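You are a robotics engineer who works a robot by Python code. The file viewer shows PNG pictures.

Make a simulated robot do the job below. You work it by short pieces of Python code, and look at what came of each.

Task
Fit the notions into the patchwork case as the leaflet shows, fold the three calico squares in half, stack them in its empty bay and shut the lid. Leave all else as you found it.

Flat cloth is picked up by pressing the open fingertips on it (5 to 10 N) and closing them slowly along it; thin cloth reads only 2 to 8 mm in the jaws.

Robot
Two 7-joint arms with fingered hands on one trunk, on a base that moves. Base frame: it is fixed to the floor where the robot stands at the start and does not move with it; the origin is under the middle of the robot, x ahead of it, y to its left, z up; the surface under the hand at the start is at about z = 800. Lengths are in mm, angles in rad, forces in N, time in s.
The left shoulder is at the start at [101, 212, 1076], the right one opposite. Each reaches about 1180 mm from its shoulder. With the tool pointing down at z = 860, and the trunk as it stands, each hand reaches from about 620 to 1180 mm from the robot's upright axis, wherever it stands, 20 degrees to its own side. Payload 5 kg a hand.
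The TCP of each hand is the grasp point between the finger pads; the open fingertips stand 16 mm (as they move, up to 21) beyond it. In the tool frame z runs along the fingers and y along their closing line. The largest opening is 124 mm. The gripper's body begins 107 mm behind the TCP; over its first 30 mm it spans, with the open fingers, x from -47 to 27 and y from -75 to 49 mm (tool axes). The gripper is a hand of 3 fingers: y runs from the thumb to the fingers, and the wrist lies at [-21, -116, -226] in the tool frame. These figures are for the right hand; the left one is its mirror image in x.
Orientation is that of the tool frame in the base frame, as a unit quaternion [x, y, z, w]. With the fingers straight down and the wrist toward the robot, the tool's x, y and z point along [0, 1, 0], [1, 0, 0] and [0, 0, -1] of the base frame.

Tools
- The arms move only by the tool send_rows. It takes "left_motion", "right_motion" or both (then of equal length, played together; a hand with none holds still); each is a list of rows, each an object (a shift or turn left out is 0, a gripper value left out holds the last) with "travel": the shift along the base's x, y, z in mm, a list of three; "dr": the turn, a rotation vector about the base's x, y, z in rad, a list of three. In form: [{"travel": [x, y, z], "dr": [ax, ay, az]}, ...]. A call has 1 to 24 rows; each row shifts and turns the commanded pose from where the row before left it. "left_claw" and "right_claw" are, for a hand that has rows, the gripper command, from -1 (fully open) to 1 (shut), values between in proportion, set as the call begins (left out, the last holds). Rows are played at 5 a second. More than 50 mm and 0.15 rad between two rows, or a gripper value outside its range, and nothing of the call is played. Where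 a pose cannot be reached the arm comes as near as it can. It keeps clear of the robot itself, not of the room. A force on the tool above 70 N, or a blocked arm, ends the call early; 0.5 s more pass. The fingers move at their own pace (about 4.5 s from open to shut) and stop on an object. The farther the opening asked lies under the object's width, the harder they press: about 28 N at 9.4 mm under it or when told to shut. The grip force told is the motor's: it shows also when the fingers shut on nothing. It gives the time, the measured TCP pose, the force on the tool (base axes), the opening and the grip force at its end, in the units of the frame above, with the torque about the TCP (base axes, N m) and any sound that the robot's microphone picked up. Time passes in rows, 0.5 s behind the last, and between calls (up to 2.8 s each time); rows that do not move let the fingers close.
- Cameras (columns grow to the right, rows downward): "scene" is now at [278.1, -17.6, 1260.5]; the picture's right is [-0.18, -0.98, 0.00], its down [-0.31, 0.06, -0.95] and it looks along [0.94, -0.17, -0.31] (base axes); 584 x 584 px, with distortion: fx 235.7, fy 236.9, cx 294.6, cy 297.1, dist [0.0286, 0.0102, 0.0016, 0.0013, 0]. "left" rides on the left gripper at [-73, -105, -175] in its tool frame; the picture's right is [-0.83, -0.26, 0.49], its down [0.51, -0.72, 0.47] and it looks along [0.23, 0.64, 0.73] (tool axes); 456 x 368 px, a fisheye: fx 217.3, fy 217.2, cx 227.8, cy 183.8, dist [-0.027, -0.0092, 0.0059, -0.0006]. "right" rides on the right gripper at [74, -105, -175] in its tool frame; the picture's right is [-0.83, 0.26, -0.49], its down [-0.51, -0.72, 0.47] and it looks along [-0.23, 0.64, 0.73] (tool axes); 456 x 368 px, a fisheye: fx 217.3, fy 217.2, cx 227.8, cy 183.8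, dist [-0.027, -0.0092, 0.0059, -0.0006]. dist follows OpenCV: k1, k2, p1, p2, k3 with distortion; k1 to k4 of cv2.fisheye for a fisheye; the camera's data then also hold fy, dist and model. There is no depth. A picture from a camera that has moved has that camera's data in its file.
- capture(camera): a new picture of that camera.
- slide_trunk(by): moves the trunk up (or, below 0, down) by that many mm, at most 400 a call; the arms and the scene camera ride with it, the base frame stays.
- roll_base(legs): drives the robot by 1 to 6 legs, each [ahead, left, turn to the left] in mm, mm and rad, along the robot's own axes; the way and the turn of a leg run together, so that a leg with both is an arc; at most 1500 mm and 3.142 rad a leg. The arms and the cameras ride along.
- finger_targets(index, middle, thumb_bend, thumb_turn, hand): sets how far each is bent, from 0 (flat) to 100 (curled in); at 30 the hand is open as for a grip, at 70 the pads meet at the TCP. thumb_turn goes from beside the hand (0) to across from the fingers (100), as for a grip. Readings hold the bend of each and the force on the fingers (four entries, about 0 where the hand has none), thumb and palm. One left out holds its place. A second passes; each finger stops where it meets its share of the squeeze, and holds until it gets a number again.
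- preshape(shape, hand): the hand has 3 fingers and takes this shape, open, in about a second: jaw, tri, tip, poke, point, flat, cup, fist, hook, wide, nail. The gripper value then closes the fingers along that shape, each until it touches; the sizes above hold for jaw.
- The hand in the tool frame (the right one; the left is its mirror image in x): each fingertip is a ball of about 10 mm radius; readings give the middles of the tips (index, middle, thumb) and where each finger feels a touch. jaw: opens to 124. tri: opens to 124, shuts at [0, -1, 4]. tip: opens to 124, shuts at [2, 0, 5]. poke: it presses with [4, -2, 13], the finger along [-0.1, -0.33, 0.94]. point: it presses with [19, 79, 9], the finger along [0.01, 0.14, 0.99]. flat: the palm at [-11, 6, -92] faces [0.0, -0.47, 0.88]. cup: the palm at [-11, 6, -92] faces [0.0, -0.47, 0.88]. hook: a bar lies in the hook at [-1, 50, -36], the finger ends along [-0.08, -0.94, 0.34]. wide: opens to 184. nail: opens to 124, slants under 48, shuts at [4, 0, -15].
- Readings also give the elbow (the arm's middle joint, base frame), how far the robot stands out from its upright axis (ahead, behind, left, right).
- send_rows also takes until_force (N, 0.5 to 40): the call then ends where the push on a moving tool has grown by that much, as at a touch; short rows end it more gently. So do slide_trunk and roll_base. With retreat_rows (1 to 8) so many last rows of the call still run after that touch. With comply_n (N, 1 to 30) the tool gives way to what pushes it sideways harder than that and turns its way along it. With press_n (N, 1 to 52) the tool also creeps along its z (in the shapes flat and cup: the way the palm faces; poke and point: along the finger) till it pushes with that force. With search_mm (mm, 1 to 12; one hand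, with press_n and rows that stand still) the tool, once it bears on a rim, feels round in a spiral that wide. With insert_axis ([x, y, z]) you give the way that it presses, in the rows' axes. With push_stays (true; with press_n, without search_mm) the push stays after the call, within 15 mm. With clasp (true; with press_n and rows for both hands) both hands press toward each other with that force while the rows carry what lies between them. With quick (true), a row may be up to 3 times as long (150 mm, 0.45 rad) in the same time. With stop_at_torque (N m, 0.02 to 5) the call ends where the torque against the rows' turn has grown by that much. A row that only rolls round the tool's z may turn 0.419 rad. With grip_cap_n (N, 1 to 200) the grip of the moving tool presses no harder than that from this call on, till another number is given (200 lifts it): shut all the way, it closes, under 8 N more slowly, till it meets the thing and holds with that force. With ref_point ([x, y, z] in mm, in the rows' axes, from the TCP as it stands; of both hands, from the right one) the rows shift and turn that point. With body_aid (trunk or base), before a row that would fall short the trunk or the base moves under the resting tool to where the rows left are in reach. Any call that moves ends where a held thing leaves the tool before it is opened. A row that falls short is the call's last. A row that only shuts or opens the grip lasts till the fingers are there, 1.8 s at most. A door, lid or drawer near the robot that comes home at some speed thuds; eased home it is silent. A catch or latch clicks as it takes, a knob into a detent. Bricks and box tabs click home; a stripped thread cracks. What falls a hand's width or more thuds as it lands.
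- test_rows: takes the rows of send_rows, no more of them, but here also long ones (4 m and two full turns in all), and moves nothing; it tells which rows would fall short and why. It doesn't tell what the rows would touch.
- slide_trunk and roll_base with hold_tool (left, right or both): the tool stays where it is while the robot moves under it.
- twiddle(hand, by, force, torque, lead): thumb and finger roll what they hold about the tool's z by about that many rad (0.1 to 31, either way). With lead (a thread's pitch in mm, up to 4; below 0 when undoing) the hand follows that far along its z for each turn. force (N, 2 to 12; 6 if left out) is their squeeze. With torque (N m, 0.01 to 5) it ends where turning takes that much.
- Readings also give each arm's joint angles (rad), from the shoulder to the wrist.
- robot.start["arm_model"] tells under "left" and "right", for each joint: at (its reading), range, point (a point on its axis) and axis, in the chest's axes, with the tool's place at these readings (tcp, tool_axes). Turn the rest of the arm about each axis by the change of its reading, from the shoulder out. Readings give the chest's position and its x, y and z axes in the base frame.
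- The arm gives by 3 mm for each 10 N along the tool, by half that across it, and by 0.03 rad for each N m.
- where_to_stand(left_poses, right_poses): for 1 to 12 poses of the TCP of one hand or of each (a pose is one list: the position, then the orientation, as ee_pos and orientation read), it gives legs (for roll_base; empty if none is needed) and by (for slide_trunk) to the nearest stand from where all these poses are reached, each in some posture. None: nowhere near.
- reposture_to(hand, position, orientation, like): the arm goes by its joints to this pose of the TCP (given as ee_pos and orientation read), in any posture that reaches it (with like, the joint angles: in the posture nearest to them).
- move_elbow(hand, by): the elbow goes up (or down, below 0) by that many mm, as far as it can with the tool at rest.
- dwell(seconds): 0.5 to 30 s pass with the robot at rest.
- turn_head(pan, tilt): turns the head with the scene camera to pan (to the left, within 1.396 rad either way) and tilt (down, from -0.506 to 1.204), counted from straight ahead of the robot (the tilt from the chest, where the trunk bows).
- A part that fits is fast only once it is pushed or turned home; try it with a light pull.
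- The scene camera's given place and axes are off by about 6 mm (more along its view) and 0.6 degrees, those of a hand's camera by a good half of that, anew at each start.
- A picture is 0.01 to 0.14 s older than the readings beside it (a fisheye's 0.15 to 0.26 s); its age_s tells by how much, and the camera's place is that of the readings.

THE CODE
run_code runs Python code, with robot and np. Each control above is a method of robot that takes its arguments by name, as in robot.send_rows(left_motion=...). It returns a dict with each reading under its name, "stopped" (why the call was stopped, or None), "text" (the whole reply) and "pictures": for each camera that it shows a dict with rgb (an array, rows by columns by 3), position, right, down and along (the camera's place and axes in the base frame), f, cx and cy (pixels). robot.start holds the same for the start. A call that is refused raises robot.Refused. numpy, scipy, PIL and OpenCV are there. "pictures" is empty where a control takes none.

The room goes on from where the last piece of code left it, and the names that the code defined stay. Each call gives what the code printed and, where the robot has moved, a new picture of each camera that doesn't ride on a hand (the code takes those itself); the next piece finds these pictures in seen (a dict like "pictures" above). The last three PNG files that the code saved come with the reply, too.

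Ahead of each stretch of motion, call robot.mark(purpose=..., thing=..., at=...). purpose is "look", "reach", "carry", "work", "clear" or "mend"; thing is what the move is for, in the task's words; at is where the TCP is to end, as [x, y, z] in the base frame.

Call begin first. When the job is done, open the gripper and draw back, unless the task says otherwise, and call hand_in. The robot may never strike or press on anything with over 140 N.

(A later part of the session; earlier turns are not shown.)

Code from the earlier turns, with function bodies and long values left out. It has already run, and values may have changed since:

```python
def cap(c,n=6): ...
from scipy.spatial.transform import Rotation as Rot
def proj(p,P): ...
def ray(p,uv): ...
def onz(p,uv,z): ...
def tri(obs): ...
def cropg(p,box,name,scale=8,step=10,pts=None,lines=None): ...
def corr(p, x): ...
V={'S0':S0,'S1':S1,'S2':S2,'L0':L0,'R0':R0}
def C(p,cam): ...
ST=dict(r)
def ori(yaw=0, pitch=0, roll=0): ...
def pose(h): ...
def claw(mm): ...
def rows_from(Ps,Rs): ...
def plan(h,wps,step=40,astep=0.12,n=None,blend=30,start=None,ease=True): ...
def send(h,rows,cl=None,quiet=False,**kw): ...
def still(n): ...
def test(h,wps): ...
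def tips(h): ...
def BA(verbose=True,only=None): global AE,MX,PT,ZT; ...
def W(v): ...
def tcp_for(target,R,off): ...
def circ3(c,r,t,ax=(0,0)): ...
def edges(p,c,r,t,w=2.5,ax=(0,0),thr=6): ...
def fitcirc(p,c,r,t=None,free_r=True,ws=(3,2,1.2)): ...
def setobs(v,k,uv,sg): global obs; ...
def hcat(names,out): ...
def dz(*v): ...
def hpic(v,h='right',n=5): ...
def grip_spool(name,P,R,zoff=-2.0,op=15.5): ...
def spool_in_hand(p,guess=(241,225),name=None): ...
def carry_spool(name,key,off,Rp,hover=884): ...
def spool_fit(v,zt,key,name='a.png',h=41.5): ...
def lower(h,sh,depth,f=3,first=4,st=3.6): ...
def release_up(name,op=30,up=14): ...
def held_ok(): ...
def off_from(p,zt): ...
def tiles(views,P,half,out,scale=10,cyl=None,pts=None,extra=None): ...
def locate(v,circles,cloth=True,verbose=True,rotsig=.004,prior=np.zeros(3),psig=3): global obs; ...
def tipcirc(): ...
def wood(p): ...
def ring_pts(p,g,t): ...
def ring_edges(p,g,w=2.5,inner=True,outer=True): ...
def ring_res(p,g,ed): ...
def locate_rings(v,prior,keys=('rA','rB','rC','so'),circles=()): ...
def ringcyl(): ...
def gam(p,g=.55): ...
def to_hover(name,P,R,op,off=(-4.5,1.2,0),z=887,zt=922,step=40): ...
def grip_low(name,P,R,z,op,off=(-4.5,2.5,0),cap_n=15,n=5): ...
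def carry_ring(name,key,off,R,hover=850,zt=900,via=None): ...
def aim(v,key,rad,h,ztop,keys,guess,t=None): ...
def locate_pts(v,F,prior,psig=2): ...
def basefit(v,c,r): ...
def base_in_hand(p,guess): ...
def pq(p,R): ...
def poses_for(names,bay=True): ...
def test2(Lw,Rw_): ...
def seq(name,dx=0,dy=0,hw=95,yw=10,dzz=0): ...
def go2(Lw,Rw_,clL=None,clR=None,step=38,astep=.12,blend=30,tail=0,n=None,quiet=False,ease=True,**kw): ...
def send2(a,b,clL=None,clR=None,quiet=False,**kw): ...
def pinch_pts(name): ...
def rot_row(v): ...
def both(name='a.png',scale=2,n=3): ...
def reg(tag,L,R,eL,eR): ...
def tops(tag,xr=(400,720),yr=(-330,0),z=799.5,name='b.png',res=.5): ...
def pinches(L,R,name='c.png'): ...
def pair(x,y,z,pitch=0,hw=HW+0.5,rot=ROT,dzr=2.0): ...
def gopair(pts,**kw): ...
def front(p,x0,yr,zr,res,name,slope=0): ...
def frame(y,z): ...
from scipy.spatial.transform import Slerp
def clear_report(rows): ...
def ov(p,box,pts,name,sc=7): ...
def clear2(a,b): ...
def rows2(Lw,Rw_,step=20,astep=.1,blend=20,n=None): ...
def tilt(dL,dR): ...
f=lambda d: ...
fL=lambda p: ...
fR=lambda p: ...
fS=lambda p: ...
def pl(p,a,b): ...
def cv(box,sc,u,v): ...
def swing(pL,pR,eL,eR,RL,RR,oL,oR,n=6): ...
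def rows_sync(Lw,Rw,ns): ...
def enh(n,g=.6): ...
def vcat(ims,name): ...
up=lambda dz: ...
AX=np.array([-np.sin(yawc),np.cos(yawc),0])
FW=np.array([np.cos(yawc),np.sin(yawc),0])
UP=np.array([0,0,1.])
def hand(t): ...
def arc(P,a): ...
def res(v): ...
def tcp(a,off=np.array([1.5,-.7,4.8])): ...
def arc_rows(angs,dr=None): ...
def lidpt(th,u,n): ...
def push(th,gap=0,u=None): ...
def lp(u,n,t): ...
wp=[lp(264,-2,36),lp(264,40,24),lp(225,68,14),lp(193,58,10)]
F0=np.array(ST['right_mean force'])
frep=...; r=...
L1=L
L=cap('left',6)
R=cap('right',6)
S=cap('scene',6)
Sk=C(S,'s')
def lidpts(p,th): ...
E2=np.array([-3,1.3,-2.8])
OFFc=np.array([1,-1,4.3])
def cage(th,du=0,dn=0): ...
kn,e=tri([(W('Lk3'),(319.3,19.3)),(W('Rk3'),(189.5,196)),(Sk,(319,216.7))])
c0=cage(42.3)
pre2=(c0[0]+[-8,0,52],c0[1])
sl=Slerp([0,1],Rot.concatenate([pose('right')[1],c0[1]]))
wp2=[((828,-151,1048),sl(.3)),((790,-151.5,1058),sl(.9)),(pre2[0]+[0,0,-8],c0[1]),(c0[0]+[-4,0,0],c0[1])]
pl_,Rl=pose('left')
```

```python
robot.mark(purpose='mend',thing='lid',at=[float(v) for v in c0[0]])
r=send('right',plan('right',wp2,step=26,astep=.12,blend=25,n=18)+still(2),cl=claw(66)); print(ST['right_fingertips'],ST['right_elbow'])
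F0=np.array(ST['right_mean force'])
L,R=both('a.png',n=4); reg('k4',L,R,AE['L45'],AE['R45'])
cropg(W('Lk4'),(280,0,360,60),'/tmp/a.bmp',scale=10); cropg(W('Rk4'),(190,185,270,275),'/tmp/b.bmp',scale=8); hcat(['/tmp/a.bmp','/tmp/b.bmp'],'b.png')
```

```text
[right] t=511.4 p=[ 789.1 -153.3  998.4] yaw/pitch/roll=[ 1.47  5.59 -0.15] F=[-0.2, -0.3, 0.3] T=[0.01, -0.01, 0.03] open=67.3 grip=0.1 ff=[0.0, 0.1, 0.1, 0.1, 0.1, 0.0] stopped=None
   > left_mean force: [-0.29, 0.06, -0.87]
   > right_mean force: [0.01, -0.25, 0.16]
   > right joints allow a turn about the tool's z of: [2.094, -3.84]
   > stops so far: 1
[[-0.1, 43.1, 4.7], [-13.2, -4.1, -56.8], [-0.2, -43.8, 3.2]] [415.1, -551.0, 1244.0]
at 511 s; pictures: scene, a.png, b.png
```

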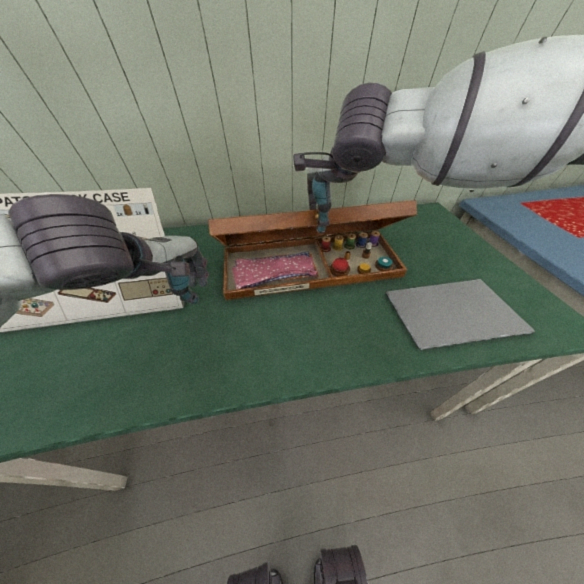

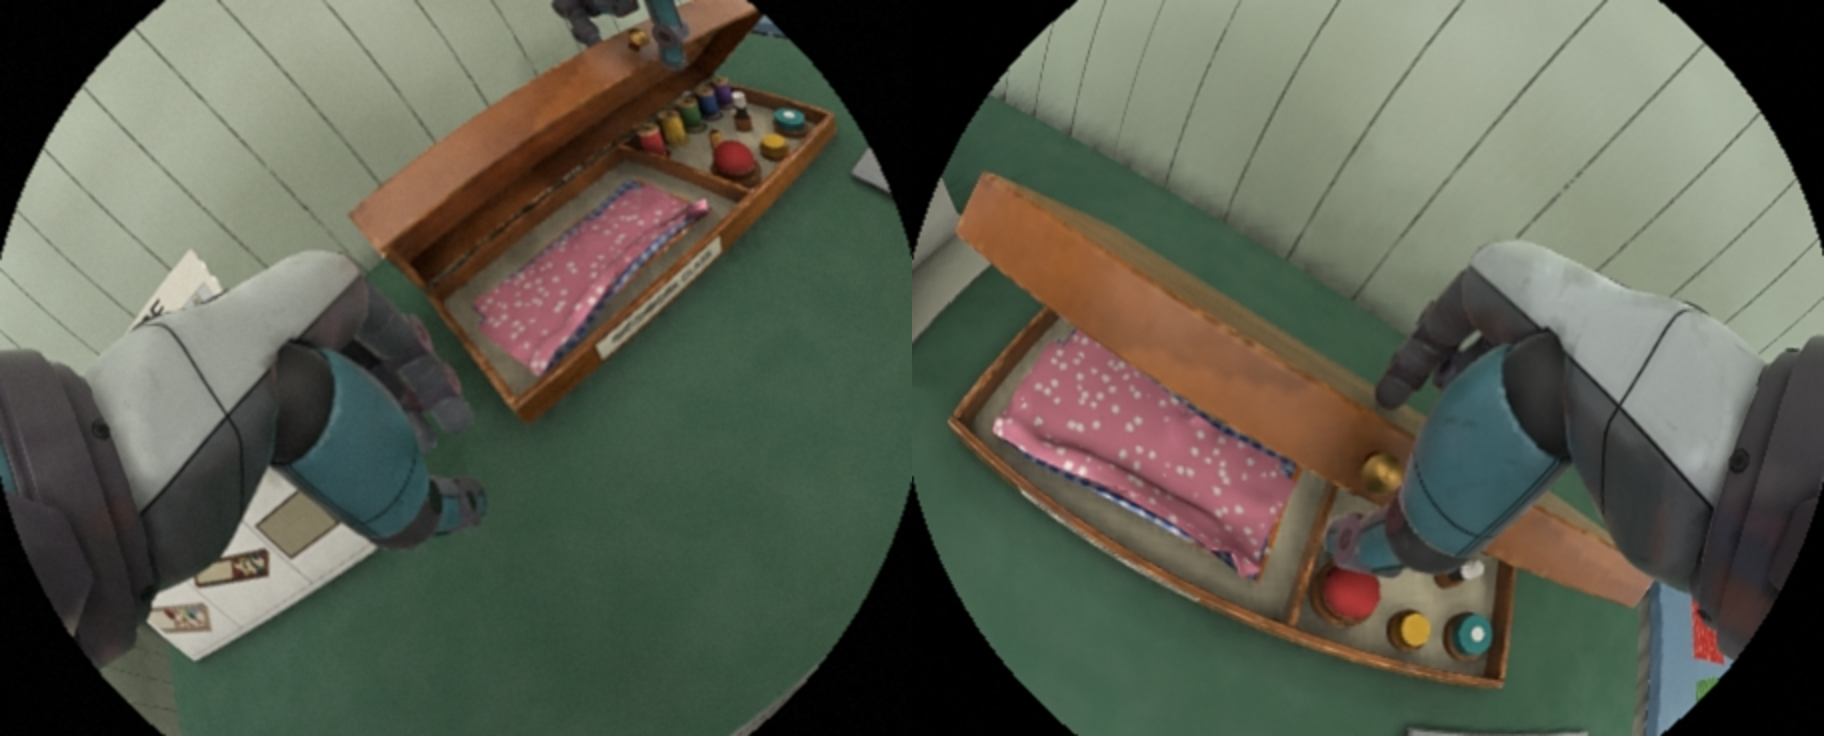

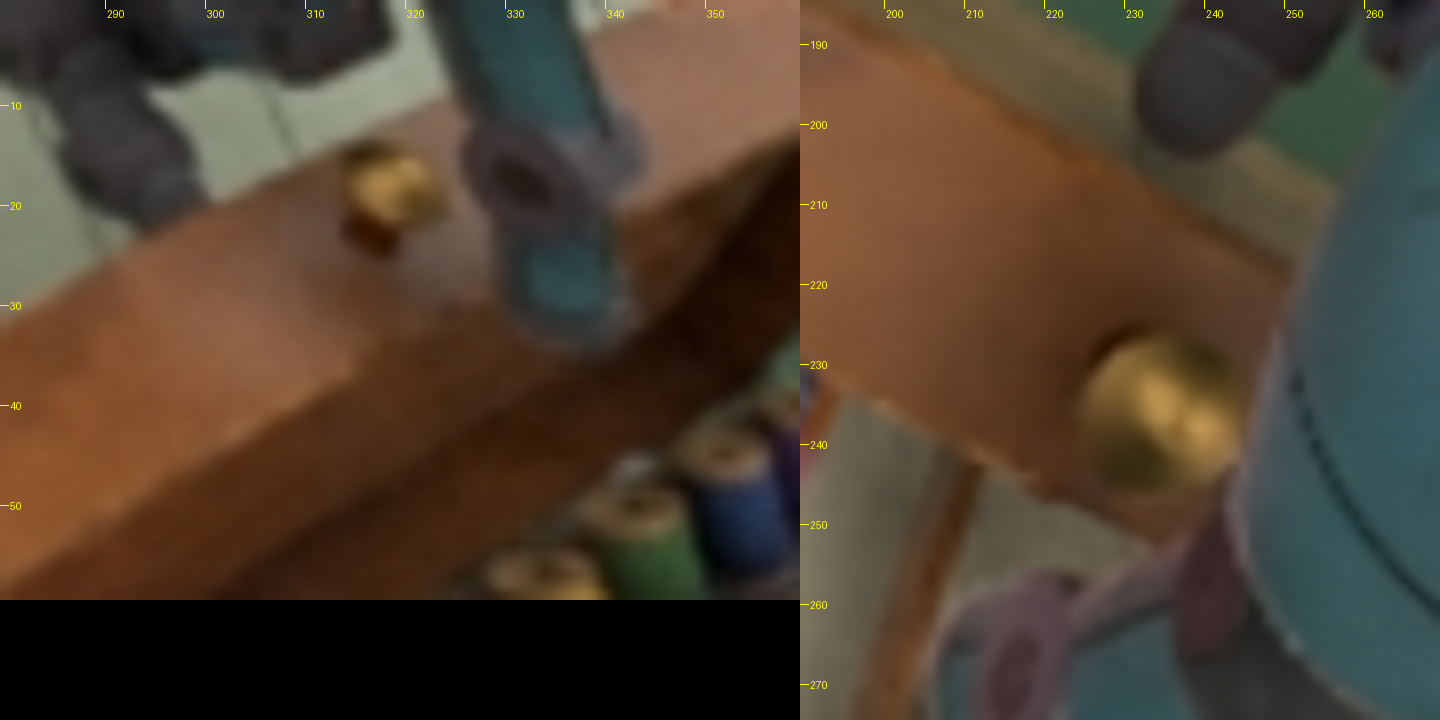

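```python
Rc=corr(V['Rk4'],MX['r']); p,R_=pose('right')
d=ray(Rc,(235,236.2)); ang=np.linalg.norm(ray(Rc,(235,226.3))-ray(Rc,(235,246.2))); print('dist by size',19/ang)
for D in (19/ang-8,19/ang,19/ang+8): print(R_.inv().apply(Rc['position']+d*D-p).round(1))
kn,e=tri([(W('Lk4'),(318.8,18)),(W('Rk4'),(235,236.2))]); print(kn.round(1),e,R_.inv().apply(kn-E2-p).round(1))
```

```text
dist by size 206.45224510816328
[ -1.3 -11.8  -8.9]
[-4.2 -8.2 -2.4]
[-7.2 -4.5  4. ]
[ 773.1 -152.6 1004.7] [array([ 0.4, -0. ]), array([-0.3, -0.8])] [ -0.3 -12.  -10.3]
at 511 s; pictures: none, as the robot has not moved
```

```python
robot.mark(purpose='work',thing='lid',at=[float(v) for v in cage(0)[0]])
ths=[42.3,42,41.3,40,38,35.5,32.5,29.5,26.5,23.5,20.5,17.5,14.5,12,10,8.5,7.5,7]
P=[pose('right')]+[cage(t,du=(2 if i==0 else 1 if i==1 else 0)) for i,t in enumerate(ths)]
r=send('right',rows_from([np.array(x[0],float) for x in P],[x[1] for x in P])+still(2),cl=claw(46)); frep(7); print(ST['right_fingertips'],ST['right_elbow'])
L,R=both('a.png',n=4); reg('k5',L,R,AE['L45'],AE['R45'])
```

```text
[right] t=515.5 p=[ 724.  -153.7  888.7] yaw/pitch/roll=[ 1.28 41.05  0.04] F=[-0.6, -0.5, 0.2] T=[0.0, -0.04, 0.05] open=45.2 grip=0.8 ff=[0.9, 0.0, 0.0, 0.1, 1.5, 0.1] stopped=None
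   > left_mean force: [-0.21, 0.41, -0.51]
   > right_mean force: [-0.63, -0.45, 0.15]
   > right_touch: [[0.9, 24.4, 11.3], -, [-1.2, -28.7, -0.7]]
   > right joints allow a turn about the tool's z of: [1.047, -1.396]
   > stops so far: 1
normal -0.0 radial 0.6
normal -0.1 radial 0.6
[[1.0, 31.6, 5.0], [-11.8, -5.1, -59.0], [-0.2, -37.7, 3.4]] [379.8, -587.0, 1119.7]
at 516 s; pictures: scene, a.png
```

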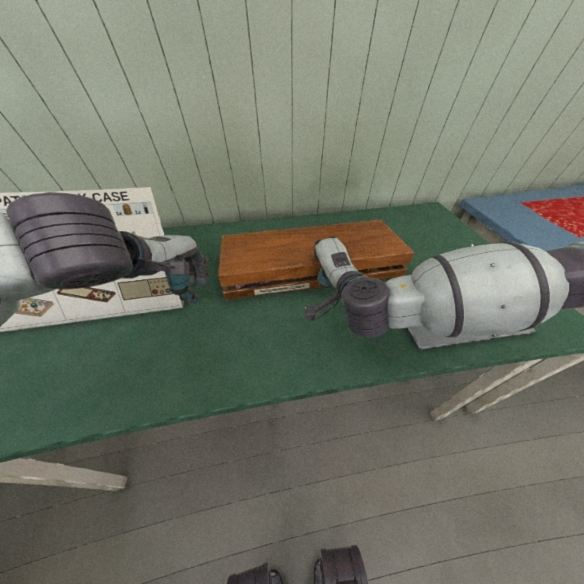

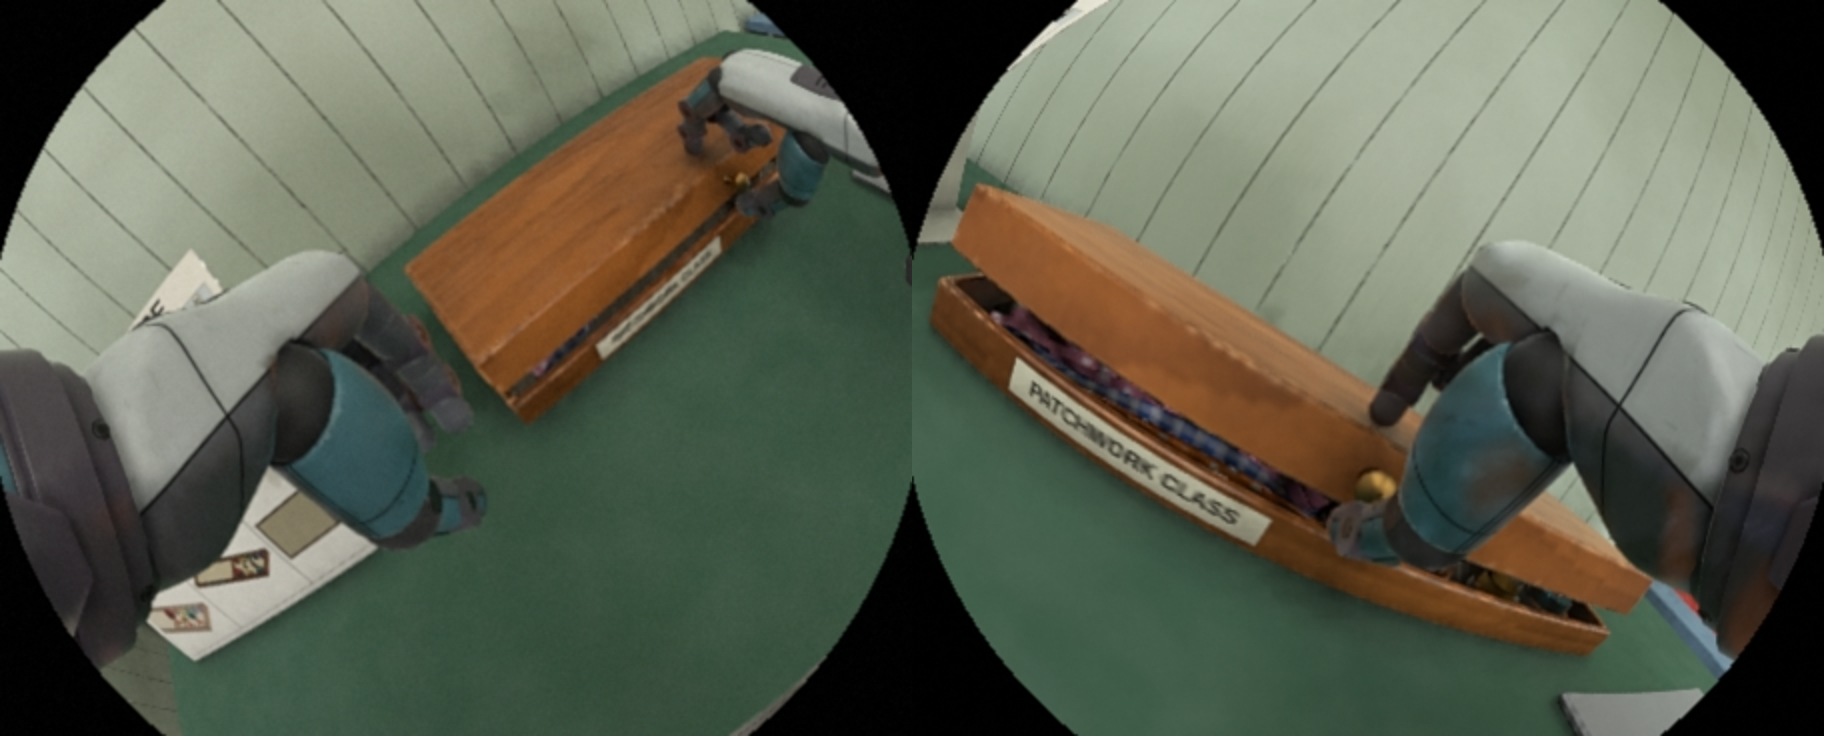

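```python
robot.mark(purpose='work',thing='lid',at=[float(v) for v in cage(0)[0]])
ths=[6.2,5.2,4.2,3.2,2.4,1.7,1.1,.5,0,-.5,-1,-1.5,-2,-2.5]
P=[pose('right')]+[cage(t) for t in ths]
r=send('right',rows_from([np.array(x[0],float) for x in P],[x[1] for x in P]),until_force=6); print(ST['right_fingertips'],ST['right_elbow'])
L=cap('left',6); R=cap('right',6); reg('k6',L,R,AE['L45'],AE['R45']); S=cap('scene',6); Sk=C(S,'s')
cropg(R,(0,90,380,345),'a.png',scale=4,step=0); cropg(L,(190,20,430,220),'b.png',scale=5,step=0)
```

```text
[right] t=518.4 p=[ 718.7 -153.5  864.4] yaw/pitch/roll=[ 1.34 49.22  0.19] F=[-0.1, -0.7, 3.4] T=[-0.01, -0.05, 0.01] open=49.1 grip=0.0 ff=[3.1, 0.0, 0.1, 0.1, 0.0, 0.0] stopped=stopped in row 11 (right hand): the held thing left the tool; the commanded pose is now the measured one
   > right_touch: [[1.1, 28.9, 9.5], -, -]
   > right joints allow a turn about the tool's z of: [2.443, -1.571]
   > stops so far: 1
   > stopped in row 11 (right hand): the held thing left the tool; the commanded pose is now the measured one
[[1.1, 33.6, 4.6], [-11.9, -4.8, -57.1], [0.6, -34.0, 3.6]] [380.0, -581.0, 1089.1]
at 518 s; pictures: scene, a.png, b.png
```

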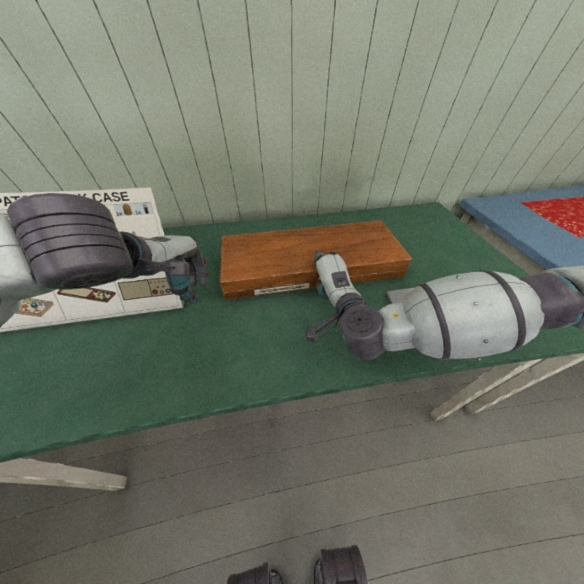

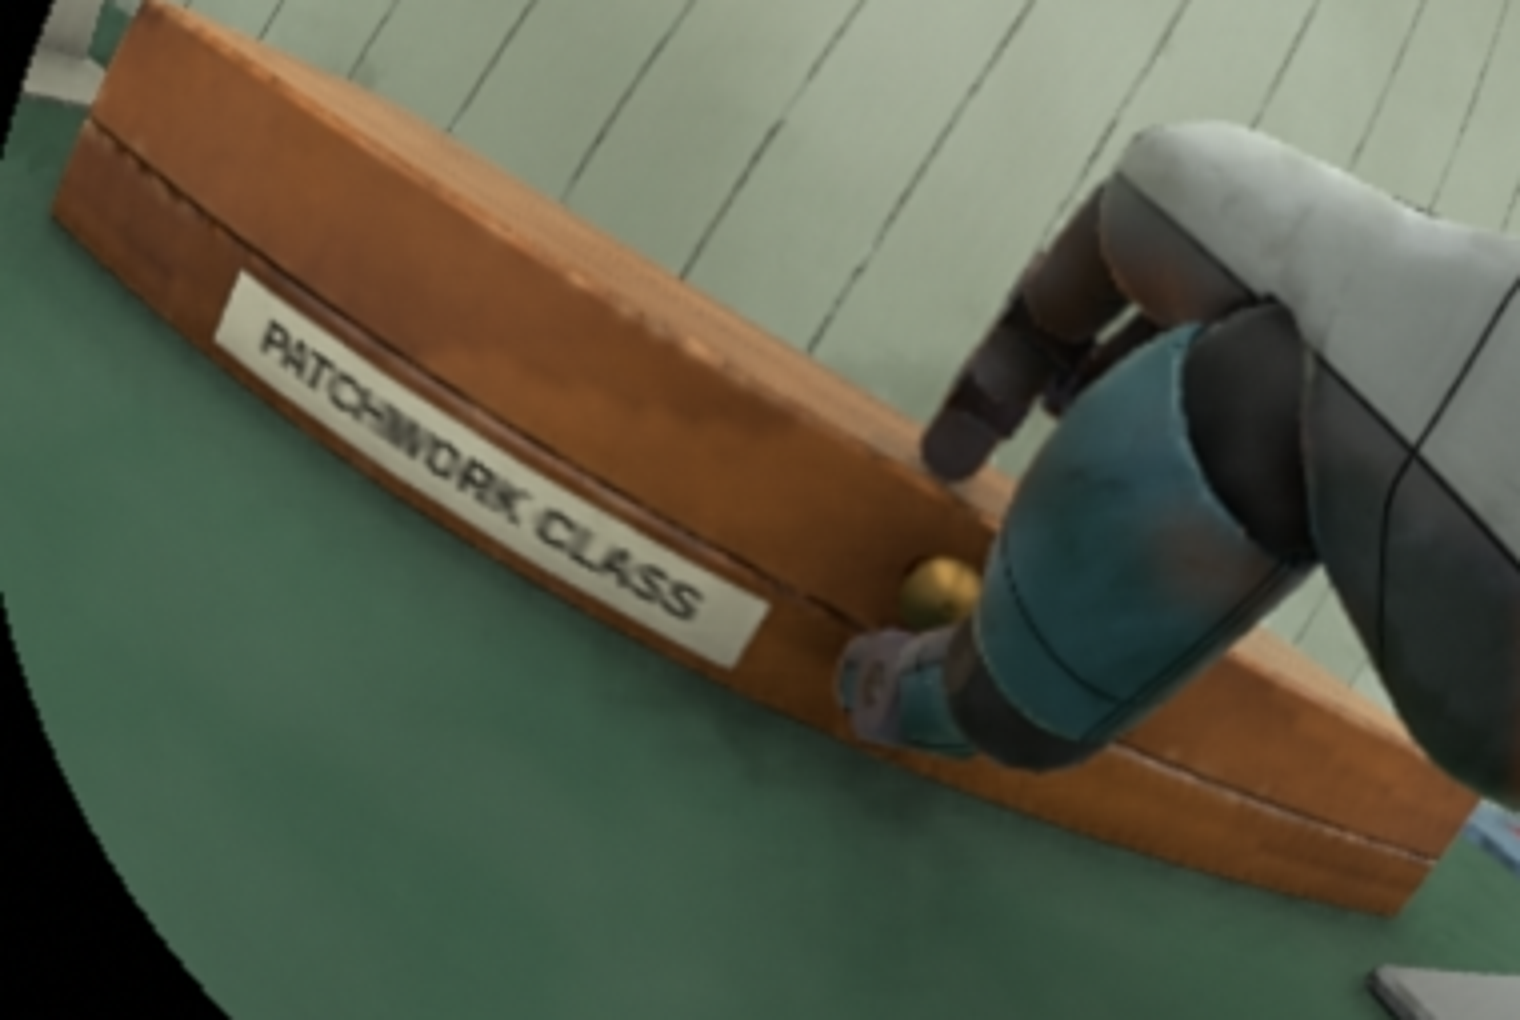

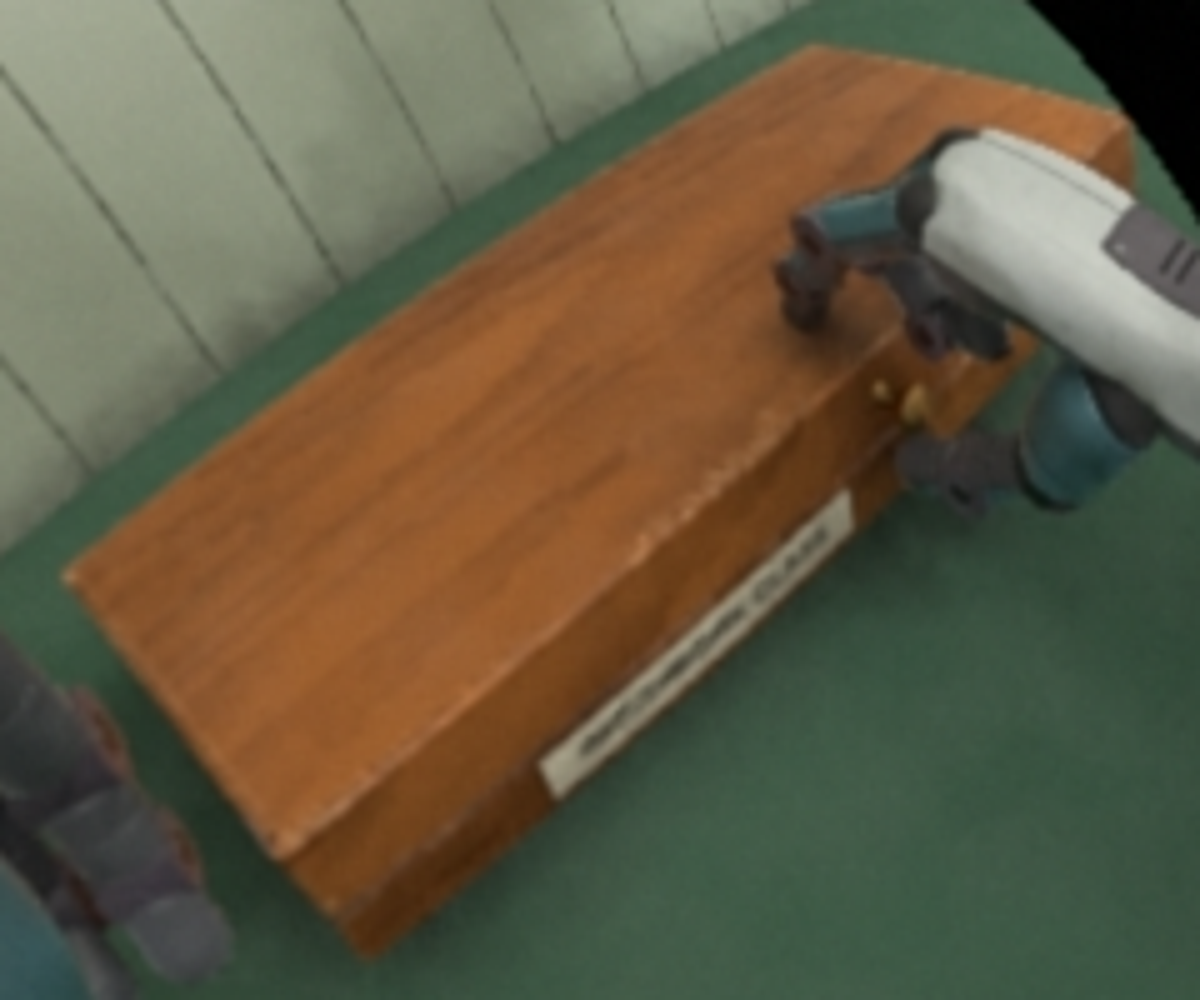

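```python
p,R_=pose('right'); p=np.array(p,float)
RREST=((630,-230,965),ori(15,8))
w1=[(p+[-45,0,5],R_)]
r=test('right',w1+[((650,-175,915),ori(5,32)),RREST])
if 'every row is in reach' in r['text']:
    robot.mark(purpose='clear',thing='lid',at=[630.0,-230.0,965.0])
    r=send('right',[{'travel':[0,0,1]},{'travel':[-3,0,1]},{'travel':[-10,0,0]},{'travel':[-16,0,0]},{'travel':[-16,0,4]}],cl=claw(60))
    if not r['stopped']:
        b=plan('right',[((650,-175,920),ori(5,32)),RREST],step=22,astep=.09,blend=30,n=12)
        send2(still(len(b)+2),b+still(2),-1,-1)
L,R=both('a.png',n=4); S=cap('scene',6); Sk=C(S,'s'); cropg(Sk,(0,150,584,400),'b.png',scale=3,step=0)
cropg(V['S0'],(0,0,584,584),'c.png',scale=2,step=0)
```

```text
every row is in reach
right fingertips at the last pose, as now bent (base frame): [[663.0, -220.0, 963.0], [621.0, -245.0, 1019.0], [598.0, -238.0, 956.0]]
[right] t=520.1 p=[ 674.1 -153.8  869.1] yaw/pitch/roll=[ 1.28 48.96  0.13] F=[-0.2, -0.5, 0.0] T=[-0.01, -0.02, 0.1] open=58.2 grip=0.1 ff=[0.0, 0.1, 0.0, 0.0, 0.0, 0.0] stopped=None
   > right joints allow a turn about the tool's z of: [0.873, -1.571]
   > stops so far: 1
[left] t=522.9 p=[625.9 150.4 935.2] yaw/pitch/roll=[-10.14   5.31  -0.26] F=[-0.1, 0.0, -0.6] T=[-0.04, -0.07, 0.0] open=118.8 grip=0.0 ff=[0.0, 0.0, 0.0, 0.0, 0.0, 0.0] stopped=None
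[right] t=522.9 p=[ 629.4 -229.3  965.2] yaw/pitch/roll=[14.91  8.26 -0.02] F=[-0.2, -0.1, 0.1] T=[-0.01, -0.01, 0.0] open=117.0 grip=0.1 ff=[0.0, 0.0, 0.0, 0.1, 0.1, 0.0] stopped=None
   > left_mean force: [-0.03, -0.02, -0.51]
   > right_mean force: [-0.15, -0.3, -0.07]
   > left joints allow a turn about the tool's z of: [4.189, -1.745]
   > right joints allow a turn about the tool's z of: [1.92, -3.84]
   > stops so far: 1
elbows [344.9, 612.1, 1125.9] [254.0, -658.9, 1211.2]
at 527 s; pictures: scene, a.png, b.png, c.png
```

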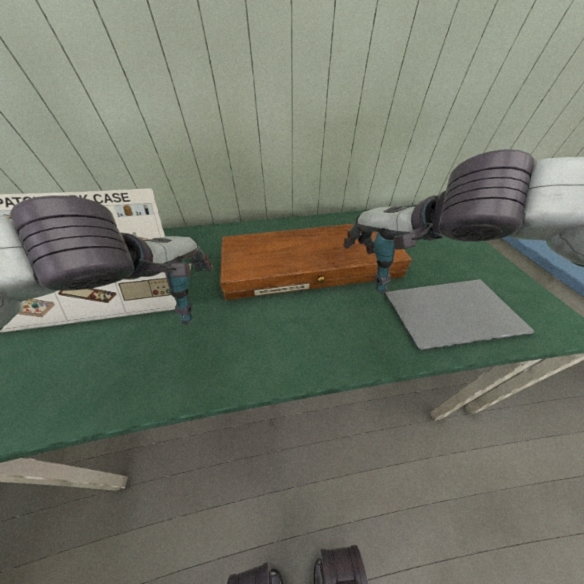

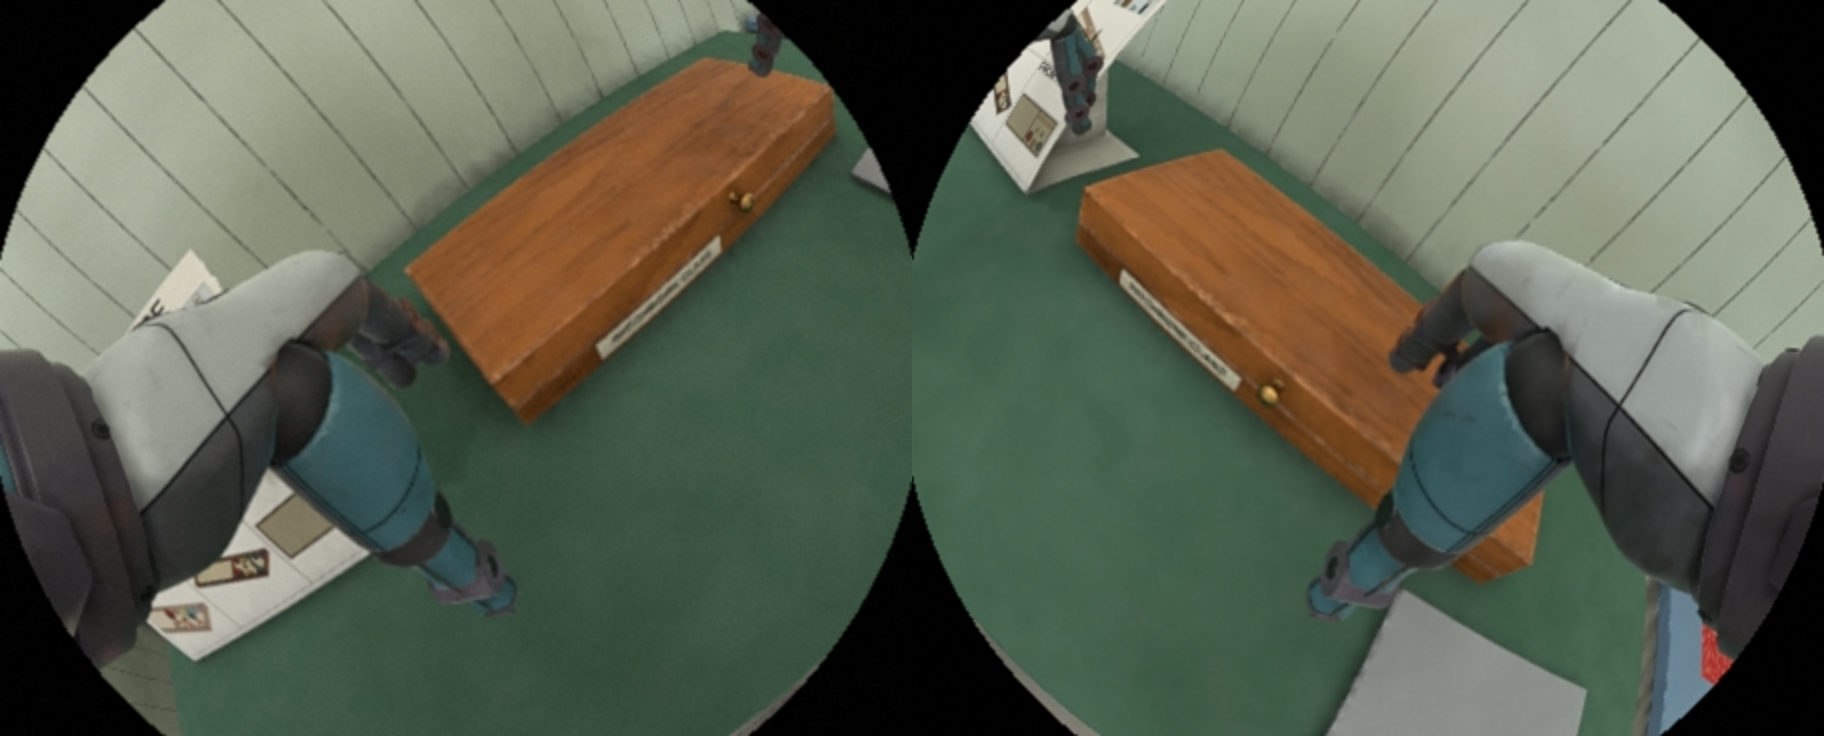

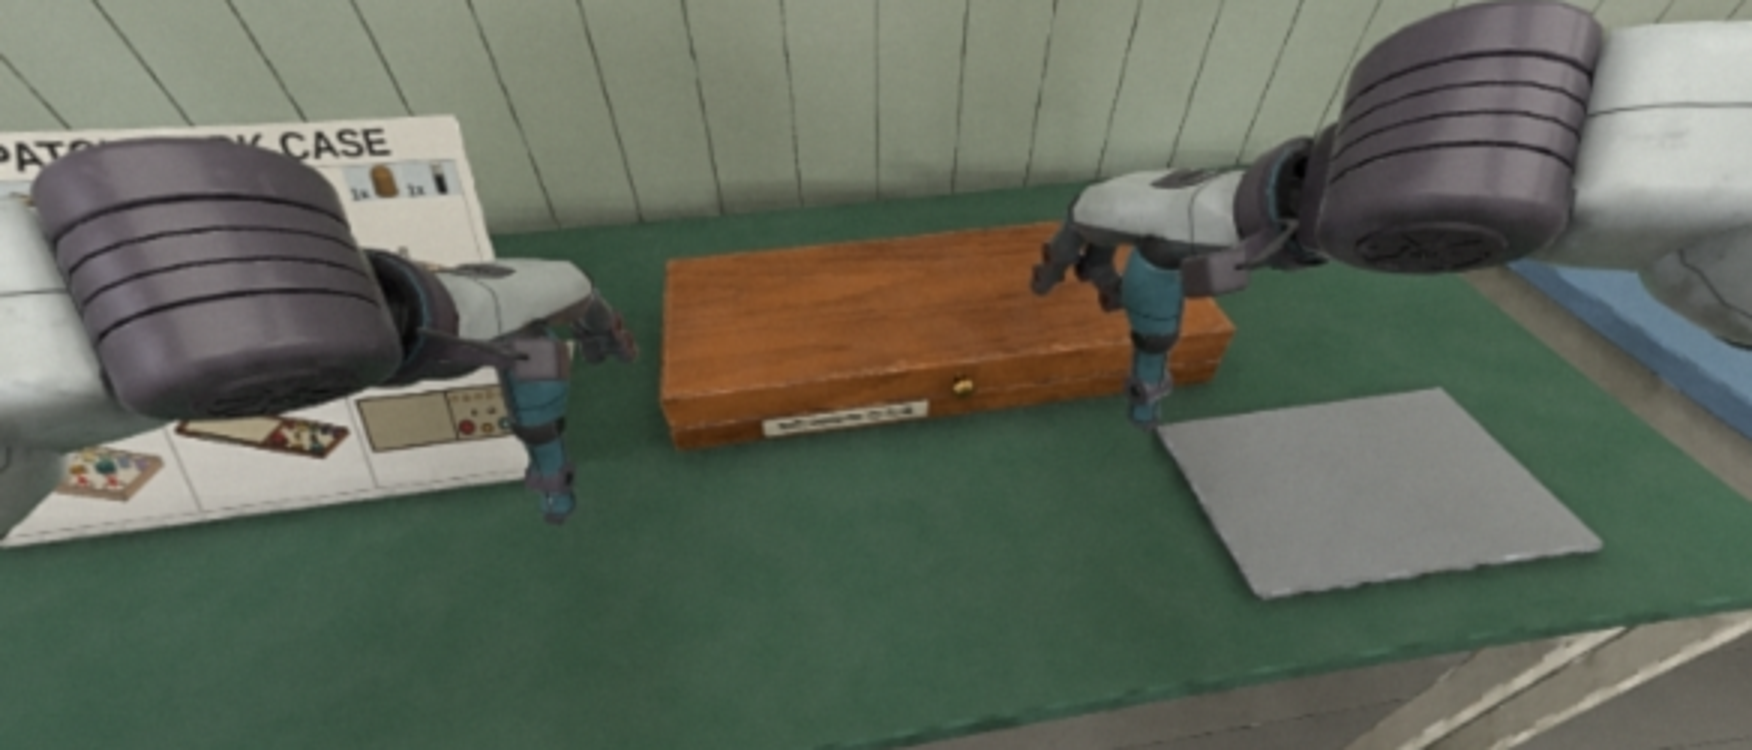

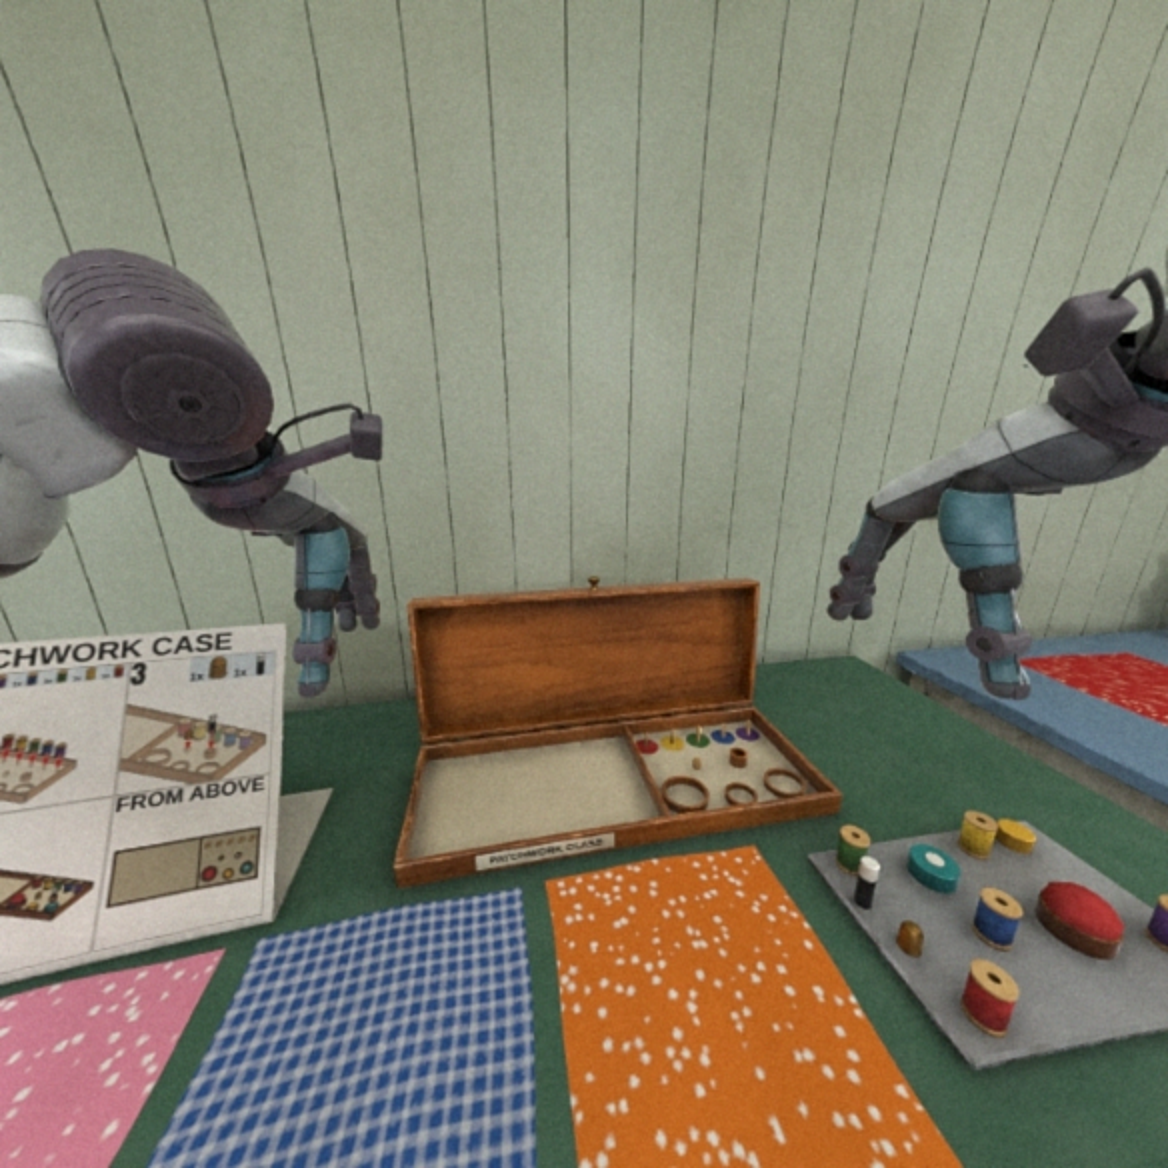

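```python
S0=C(V['S0'],'s')
for nm,a_,b_,z in(('case front left foot',(399/2,886/2),(676/3,150+449/3),799.5),('mat far left',(808/2,855/2),(1157/3,150+427/3),803),('mat near left',(976/2,1066/2),(1260/3,150+597/3),803),('mat far right',(1025/2,822/2),(1441/3,150+388/3),803)):
    print(nm,onz(S0,np.array(a_)-.5,z).round(0),onz(Sk,np.array(b_)-.5,z).round(0))
print('leaflet top right',tri([(S0,(286/2-.5,624/2-.5)),(Sk,(456/3-.5,150+116/3-.5))]),proj(Sk,np.array([848,239,1066.])).round(1),proj(S0,np.array([848,239,1066.])).round(1))
```

```text
case front left foot [713. 118. 800.] [713. 121. 800.]
mat far left [ 669. -347.  803.] [ 668. -347.  803.]
mat near left [ 479. -355.  803.] [ 480. -353.  803.]
mat far right [ 676. -648.  803.] [ 678. -649.  803.]
leaflet top right (array([ 835.85,  233.42, 1067.4 ]), [array([ 0.1, -0.1]), array([-0.1,  0.1])]) [150.4 186.7] [142.3 310.3]
at 527 s; pictures: none, as the robot has not moved
```

Request:
hand_in()

```text
Handed in.
```

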